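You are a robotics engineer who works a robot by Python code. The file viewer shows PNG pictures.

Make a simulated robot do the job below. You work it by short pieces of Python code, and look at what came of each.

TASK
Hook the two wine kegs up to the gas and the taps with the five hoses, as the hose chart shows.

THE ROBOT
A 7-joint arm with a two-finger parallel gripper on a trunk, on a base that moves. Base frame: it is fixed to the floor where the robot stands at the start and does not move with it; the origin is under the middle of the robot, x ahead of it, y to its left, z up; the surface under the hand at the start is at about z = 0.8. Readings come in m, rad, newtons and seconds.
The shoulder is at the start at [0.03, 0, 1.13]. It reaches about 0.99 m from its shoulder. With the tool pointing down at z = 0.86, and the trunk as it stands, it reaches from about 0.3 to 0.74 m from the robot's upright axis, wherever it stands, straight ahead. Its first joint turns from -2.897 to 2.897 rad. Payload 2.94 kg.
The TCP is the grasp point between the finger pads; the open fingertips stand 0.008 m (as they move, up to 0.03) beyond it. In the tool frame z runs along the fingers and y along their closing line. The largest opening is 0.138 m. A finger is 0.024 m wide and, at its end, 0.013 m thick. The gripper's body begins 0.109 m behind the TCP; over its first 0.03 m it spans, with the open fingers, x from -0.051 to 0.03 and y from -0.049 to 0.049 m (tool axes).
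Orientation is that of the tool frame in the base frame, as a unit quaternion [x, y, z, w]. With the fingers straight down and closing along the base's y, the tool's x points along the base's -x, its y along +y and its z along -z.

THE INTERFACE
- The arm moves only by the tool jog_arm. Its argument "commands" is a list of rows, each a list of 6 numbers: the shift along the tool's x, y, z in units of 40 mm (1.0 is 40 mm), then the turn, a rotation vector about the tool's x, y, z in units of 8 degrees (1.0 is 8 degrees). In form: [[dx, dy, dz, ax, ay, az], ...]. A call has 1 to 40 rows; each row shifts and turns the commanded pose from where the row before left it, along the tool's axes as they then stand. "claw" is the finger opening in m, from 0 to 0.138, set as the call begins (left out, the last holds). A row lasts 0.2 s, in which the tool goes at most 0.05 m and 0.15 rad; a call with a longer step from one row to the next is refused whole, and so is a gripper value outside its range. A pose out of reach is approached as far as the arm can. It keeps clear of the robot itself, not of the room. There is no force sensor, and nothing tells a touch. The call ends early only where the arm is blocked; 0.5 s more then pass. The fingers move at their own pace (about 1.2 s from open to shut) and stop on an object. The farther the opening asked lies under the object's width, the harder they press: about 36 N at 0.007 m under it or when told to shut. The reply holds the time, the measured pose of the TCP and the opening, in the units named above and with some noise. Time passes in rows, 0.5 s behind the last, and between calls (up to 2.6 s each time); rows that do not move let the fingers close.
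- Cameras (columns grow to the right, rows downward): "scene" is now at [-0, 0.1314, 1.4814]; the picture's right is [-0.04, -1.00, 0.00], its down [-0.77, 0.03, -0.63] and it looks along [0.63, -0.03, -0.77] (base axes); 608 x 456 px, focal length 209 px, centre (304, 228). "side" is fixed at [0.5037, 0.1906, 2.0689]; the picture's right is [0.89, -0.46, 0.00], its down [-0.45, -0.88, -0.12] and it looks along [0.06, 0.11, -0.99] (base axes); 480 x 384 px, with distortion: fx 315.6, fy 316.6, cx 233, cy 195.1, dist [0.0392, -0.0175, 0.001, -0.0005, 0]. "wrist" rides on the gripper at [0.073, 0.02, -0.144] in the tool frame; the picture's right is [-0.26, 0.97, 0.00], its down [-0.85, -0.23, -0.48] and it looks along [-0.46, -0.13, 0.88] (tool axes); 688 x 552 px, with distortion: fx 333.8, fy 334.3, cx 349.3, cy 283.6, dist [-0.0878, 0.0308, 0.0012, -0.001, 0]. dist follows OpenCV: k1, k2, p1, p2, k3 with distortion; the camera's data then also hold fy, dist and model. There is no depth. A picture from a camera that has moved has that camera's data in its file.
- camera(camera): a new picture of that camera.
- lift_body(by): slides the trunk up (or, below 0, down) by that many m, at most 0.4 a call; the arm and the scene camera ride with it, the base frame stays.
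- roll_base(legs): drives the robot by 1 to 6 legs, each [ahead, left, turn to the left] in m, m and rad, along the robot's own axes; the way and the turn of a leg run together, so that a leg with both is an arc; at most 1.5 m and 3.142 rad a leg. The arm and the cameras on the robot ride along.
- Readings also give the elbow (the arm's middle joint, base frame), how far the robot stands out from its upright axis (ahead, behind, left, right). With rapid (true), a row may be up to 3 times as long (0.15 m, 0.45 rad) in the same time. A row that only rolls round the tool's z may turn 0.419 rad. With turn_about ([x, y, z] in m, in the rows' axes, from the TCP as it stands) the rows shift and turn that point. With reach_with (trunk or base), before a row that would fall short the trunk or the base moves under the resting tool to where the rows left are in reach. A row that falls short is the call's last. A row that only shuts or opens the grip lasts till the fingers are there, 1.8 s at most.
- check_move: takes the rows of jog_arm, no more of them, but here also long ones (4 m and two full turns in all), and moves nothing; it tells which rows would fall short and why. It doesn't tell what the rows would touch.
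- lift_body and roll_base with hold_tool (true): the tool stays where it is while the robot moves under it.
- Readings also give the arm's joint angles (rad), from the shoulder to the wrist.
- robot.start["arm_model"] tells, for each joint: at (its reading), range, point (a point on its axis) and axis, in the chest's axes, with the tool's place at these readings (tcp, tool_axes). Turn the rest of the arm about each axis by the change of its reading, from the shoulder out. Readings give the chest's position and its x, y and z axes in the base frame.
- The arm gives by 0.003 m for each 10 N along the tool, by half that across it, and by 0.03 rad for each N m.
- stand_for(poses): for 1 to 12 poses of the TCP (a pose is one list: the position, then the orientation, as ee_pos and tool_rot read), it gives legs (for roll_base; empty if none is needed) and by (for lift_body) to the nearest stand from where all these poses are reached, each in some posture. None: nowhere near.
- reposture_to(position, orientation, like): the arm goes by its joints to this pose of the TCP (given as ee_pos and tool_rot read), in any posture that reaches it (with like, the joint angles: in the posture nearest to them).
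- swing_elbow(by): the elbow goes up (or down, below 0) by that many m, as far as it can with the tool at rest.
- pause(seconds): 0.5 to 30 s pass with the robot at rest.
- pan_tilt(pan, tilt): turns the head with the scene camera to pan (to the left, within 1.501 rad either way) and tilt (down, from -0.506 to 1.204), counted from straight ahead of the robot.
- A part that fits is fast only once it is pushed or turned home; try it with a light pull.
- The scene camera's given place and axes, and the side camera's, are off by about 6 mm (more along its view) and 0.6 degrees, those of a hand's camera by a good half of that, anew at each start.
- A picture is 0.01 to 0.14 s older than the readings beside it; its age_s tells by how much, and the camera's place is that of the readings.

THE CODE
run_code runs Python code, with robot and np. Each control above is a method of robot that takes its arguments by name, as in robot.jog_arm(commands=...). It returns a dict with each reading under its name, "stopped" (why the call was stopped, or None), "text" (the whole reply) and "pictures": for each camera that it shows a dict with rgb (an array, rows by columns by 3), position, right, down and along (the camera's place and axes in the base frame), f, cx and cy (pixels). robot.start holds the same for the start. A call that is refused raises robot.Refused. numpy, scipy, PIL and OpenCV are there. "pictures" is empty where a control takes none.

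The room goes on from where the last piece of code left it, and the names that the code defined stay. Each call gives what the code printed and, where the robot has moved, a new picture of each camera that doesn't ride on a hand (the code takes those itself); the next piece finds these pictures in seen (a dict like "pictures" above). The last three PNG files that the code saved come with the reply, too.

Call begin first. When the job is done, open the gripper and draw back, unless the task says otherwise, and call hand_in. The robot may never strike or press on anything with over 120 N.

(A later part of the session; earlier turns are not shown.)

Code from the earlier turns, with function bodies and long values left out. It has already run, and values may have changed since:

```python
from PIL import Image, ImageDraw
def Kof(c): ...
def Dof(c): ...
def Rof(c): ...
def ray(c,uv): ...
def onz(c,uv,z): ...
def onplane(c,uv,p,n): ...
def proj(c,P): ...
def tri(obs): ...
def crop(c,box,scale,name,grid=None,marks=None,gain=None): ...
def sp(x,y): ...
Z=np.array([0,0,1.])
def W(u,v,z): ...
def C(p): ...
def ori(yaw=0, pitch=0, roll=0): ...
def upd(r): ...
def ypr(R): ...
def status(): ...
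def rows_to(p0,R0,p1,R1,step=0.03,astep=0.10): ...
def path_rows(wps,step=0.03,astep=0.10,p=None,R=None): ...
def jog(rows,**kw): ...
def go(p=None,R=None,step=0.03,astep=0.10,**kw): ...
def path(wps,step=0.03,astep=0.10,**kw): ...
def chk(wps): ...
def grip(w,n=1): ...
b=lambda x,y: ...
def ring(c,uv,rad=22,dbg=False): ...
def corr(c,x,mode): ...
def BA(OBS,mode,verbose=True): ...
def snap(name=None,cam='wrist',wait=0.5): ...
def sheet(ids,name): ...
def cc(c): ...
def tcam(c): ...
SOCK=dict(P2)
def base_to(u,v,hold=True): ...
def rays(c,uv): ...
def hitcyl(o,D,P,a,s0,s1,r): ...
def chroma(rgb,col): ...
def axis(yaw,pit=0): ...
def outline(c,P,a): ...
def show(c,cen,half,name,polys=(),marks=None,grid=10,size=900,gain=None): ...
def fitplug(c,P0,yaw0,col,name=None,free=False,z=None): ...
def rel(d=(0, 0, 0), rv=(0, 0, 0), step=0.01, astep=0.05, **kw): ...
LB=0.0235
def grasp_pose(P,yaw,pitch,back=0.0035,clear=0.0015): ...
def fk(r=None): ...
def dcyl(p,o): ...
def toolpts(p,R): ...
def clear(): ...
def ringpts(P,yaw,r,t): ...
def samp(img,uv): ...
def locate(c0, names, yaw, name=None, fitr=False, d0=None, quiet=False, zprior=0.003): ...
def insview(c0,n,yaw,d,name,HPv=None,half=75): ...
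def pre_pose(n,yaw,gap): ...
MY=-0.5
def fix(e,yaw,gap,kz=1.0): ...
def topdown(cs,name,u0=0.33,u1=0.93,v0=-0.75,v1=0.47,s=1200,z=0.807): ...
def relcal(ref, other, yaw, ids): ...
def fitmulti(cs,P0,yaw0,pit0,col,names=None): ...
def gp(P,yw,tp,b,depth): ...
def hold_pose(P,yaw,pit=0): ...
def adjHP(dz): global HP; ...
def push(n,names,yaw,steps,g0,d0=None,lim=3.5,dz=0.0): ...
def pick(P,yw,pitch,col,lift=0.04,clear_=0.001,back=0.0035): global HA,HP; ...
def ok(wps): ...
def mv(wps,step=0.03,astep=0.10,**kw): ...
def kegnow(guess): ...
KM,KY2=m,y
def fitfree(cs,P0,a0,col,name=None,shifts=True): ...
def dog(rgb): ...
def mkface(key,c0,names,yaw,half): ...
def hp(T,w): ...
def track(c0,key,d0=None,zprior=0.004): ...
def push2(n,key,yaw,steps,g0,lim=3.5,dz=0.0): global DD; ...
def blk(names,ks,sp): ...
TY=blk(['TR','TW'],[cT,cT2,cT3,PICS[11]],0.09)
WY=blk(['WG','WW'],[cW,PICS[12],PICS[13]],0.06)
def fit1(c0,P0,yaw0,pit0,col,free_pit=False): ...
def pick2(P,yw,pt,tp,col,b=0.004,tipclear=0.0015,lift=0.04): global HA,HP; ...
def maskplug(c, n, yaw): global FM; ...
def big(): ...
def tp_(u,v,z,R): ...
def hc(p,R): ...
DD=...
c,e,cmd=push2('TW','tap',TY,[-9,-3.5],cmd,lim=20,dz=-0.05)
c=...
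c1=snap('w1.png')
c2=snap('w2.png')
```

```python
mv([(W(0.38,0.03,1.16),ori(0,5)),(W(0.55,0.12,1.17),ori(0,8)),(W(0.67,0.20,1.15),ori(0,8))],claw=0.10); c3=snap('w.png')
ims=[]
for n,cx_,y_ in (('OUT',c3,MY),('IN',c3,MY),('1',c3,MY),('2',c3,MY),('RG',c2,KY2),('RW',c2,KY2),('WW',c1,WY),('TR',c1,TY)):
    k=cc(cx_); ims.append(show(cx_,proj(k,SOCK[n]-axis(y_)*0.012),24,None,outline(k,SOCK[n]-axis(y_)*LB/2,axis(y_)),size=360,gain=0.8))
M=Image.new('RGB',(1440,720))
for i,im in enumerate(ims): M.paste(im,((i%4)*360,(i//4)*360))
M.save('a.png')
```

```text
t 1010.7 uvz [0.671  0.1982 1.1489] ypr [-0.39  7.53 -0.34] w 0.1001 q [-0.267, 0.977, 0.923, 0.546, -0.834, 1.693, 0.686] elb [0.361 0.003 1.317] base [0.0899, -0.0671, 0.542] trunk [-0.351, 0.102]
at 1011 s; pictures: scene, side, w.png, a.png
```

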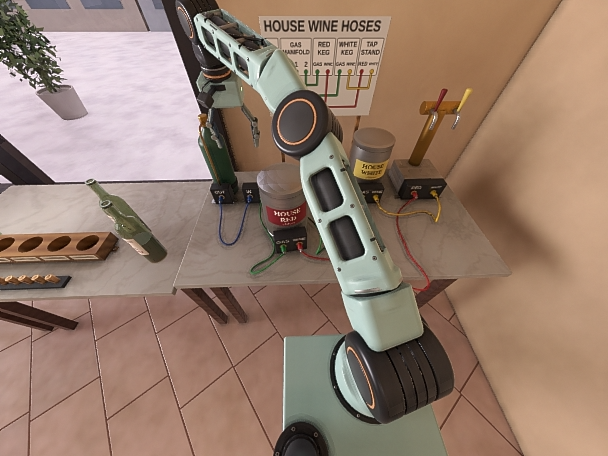

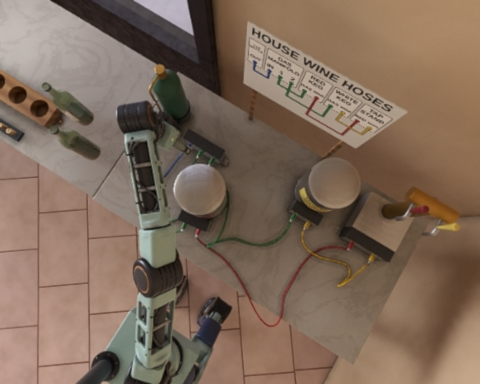

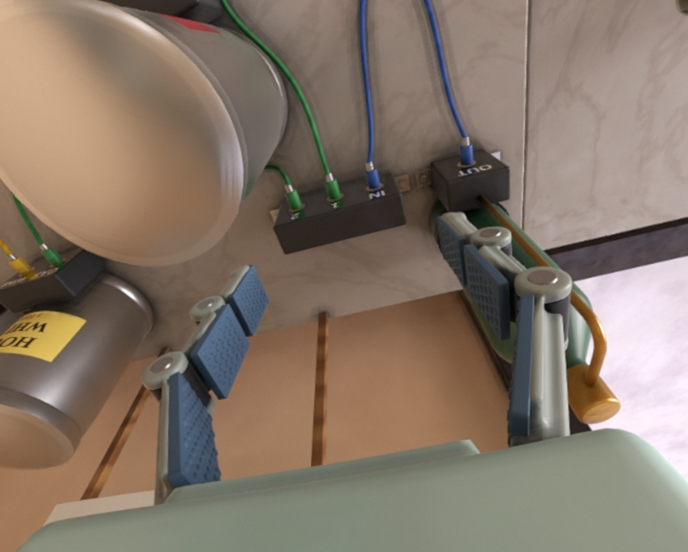

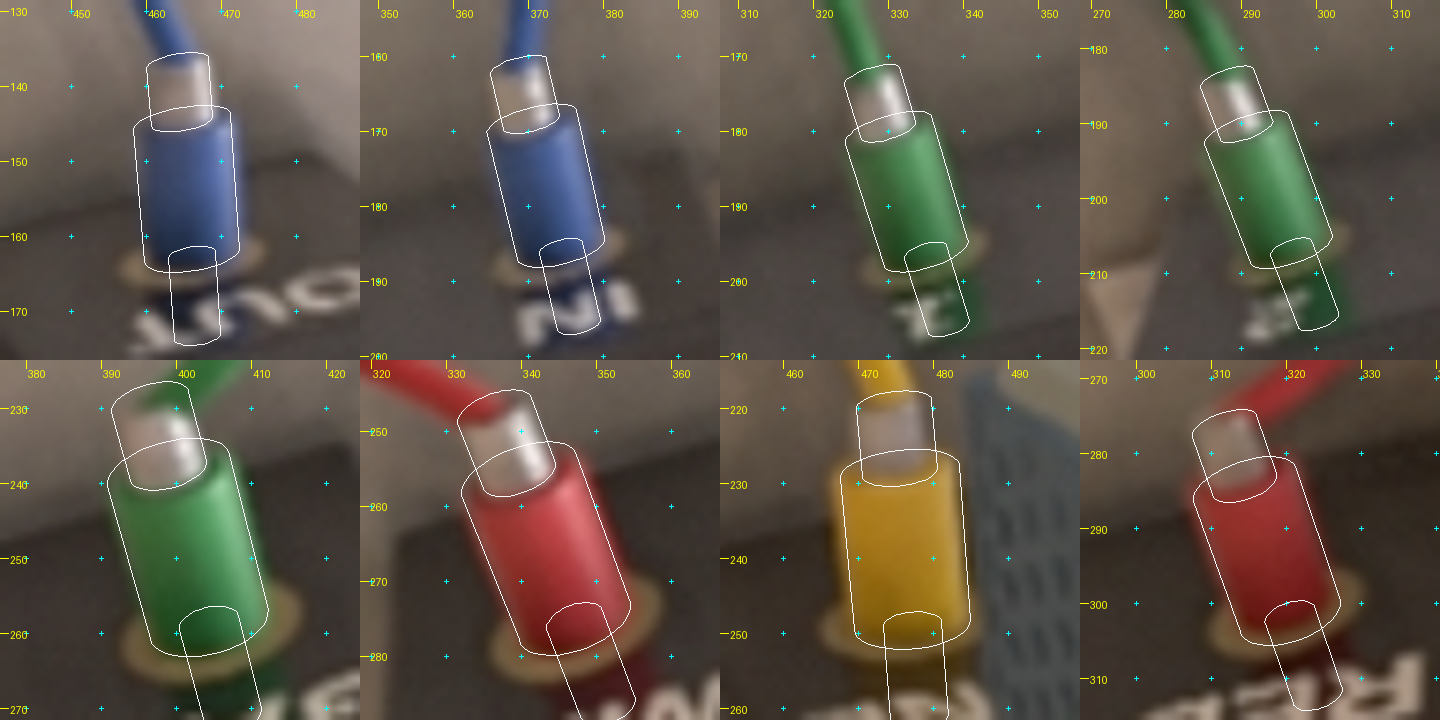

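```python
mv([(W(0.55,0.10,1.18),ori(0,8)),(W(0.40,-0.15,1.16),ori(0,5)),(W(0.33,-0.40,1.12),ori(-10,0))],claw=0.138)
base_to(-0.14,-0.10,hold=False)
upd(robot.pause(seconds=2.0))
s0=robot.start['pictures']['side']['rgb']; s1=robot.camera(camera='side')['pictures']['side']['rgb']
A=Image.fromarray(s0).crop((0,20,480,360)).resize((960,680),Image.LANCZOS); B=Image.fromarray(s1).crop((0,20,480,360)).resize((960,680),Image.LANCZOS)
M=Image.new('RGB',(1920,680)); M.paste(A,(0,0)); M.paste(B,(960,0)); M.save('a.png')
Image.blend(A,B,0.5).resize((1440,1020),Image.LANCZOS).save('b.png')
s=robot.camera(camera='scene')['pictures']['scene']; Image.fromarray(s['rgb']).crop((170,10,500,280)).resize((1320,1080),Image.LANCZOS).save('sc.png')
```

```text
err (array([ 0.0034, -0.0014, -0.0028]), array([-0.4283, -0.1996, -0.3602]))
t 1016.7 uvz [ 0.3334 -0.4014  1.1172] ypr [-9.64  0.2   0.43] w 0.1381 q [2.026, 0.799, 1.78, 1.876, -0.771, 1.497, 0.063] elb [-0.015 -0.34   1.384] base [0.09, -0.0671, 0.542] trunk [-0.351, 0.102]
t 1018.4 uvz [ 0.1535 -0.3973  1.1159] ypr [-9.75  0.52  0.25] w 0.1381 q [2.026, 0.798, 1.782, 1.878, -0.773, 1.496, 0.065] elb [-0.195 -0.338  1.39 ] base [-0.067, -0.155, 0.544] trunk [-0.351, 0.102]
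base uv [-0.1388 -0.0962  0.    ] [0.35, 0.283, 0.283, 0.39]
at 1020 s; pictures: scene, side, a.png, b.png, sc.png
```

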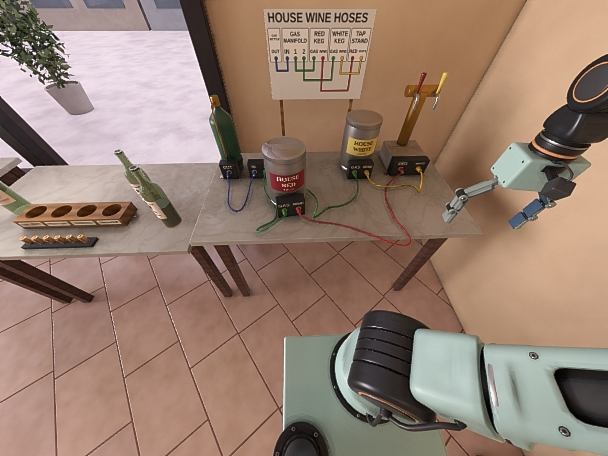

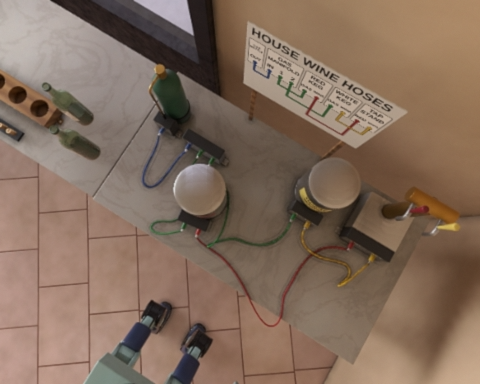

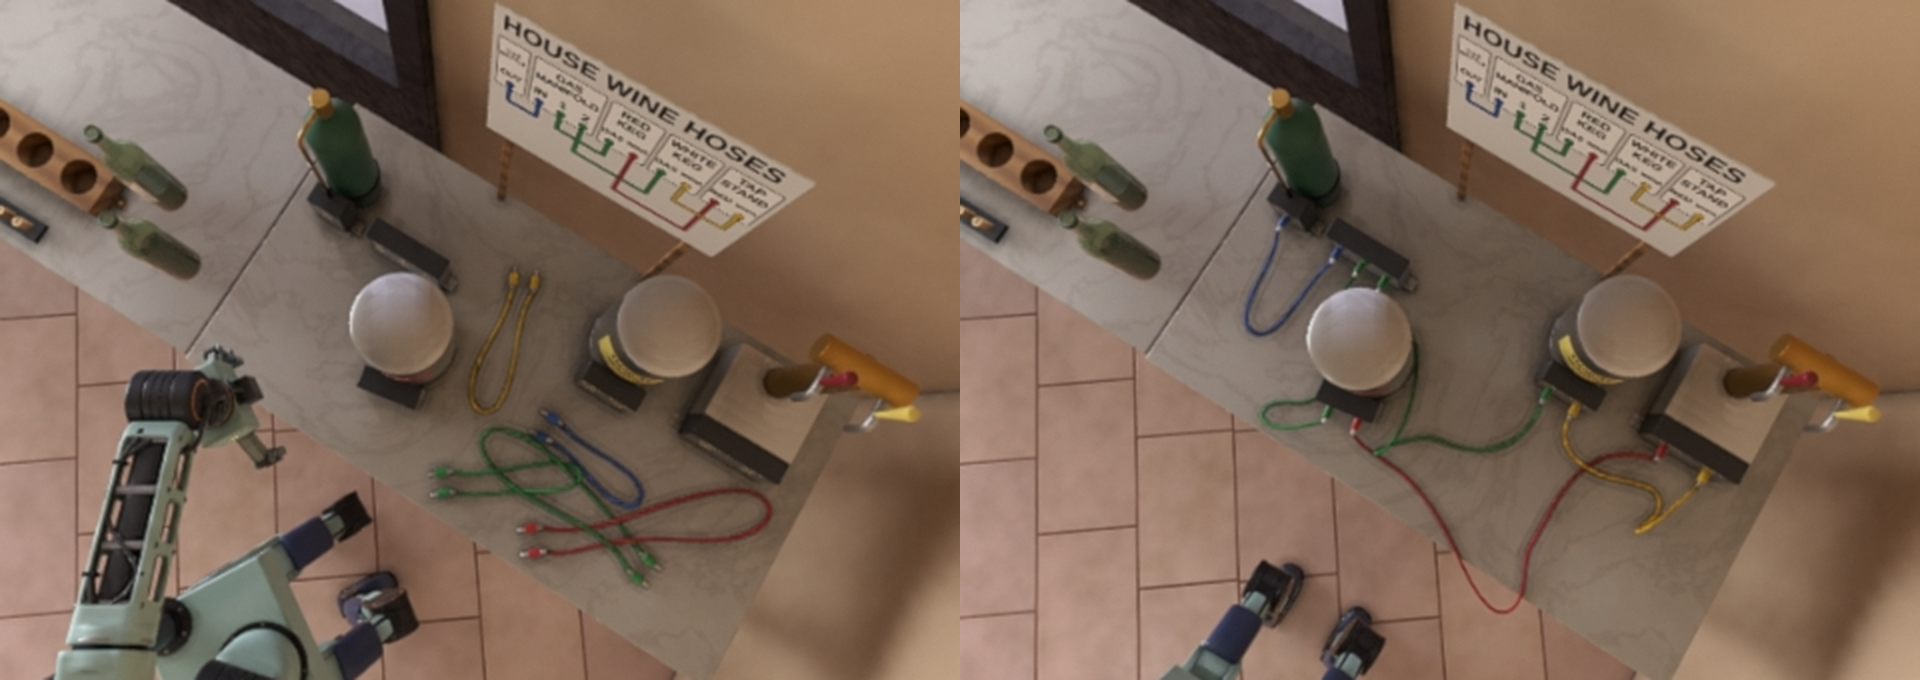

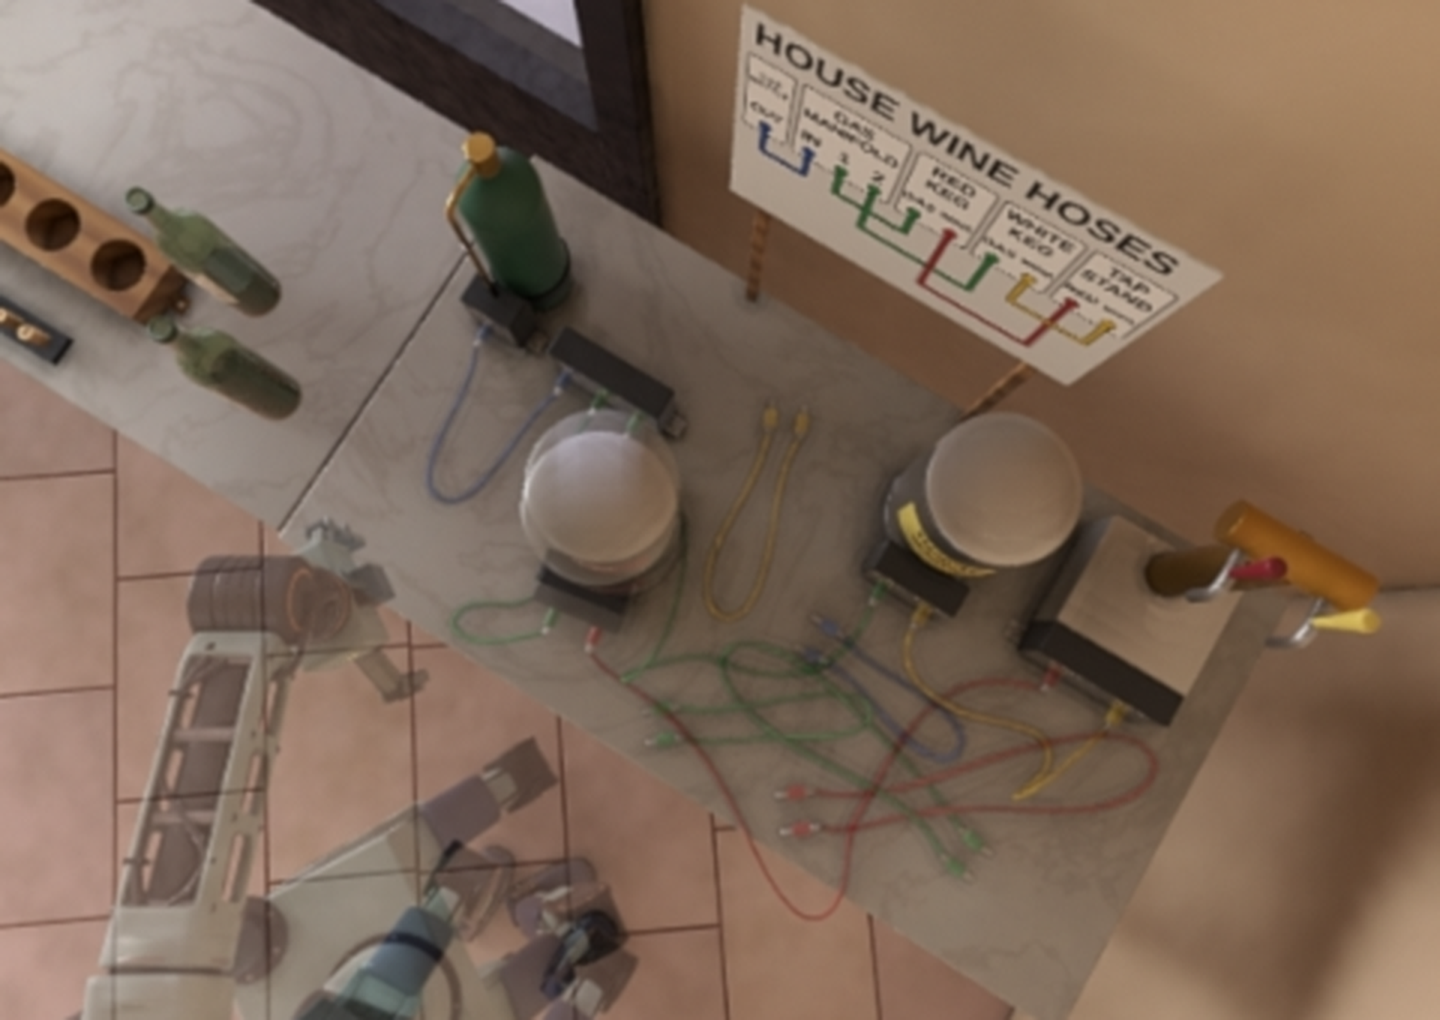

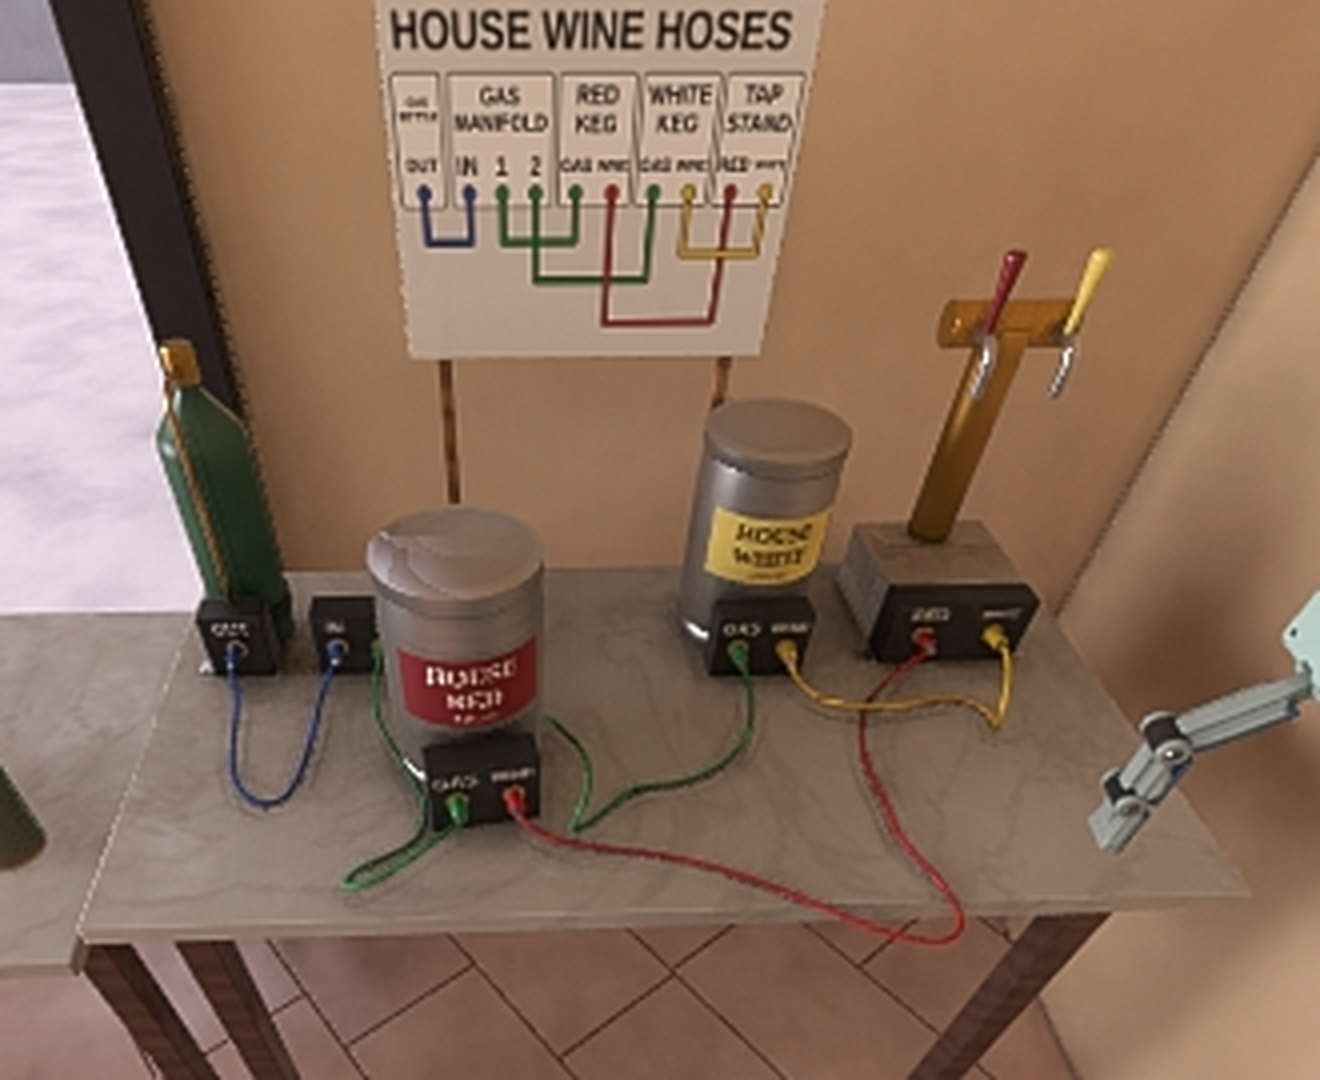

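Request:
hand_in()

```text
Handed in.
```

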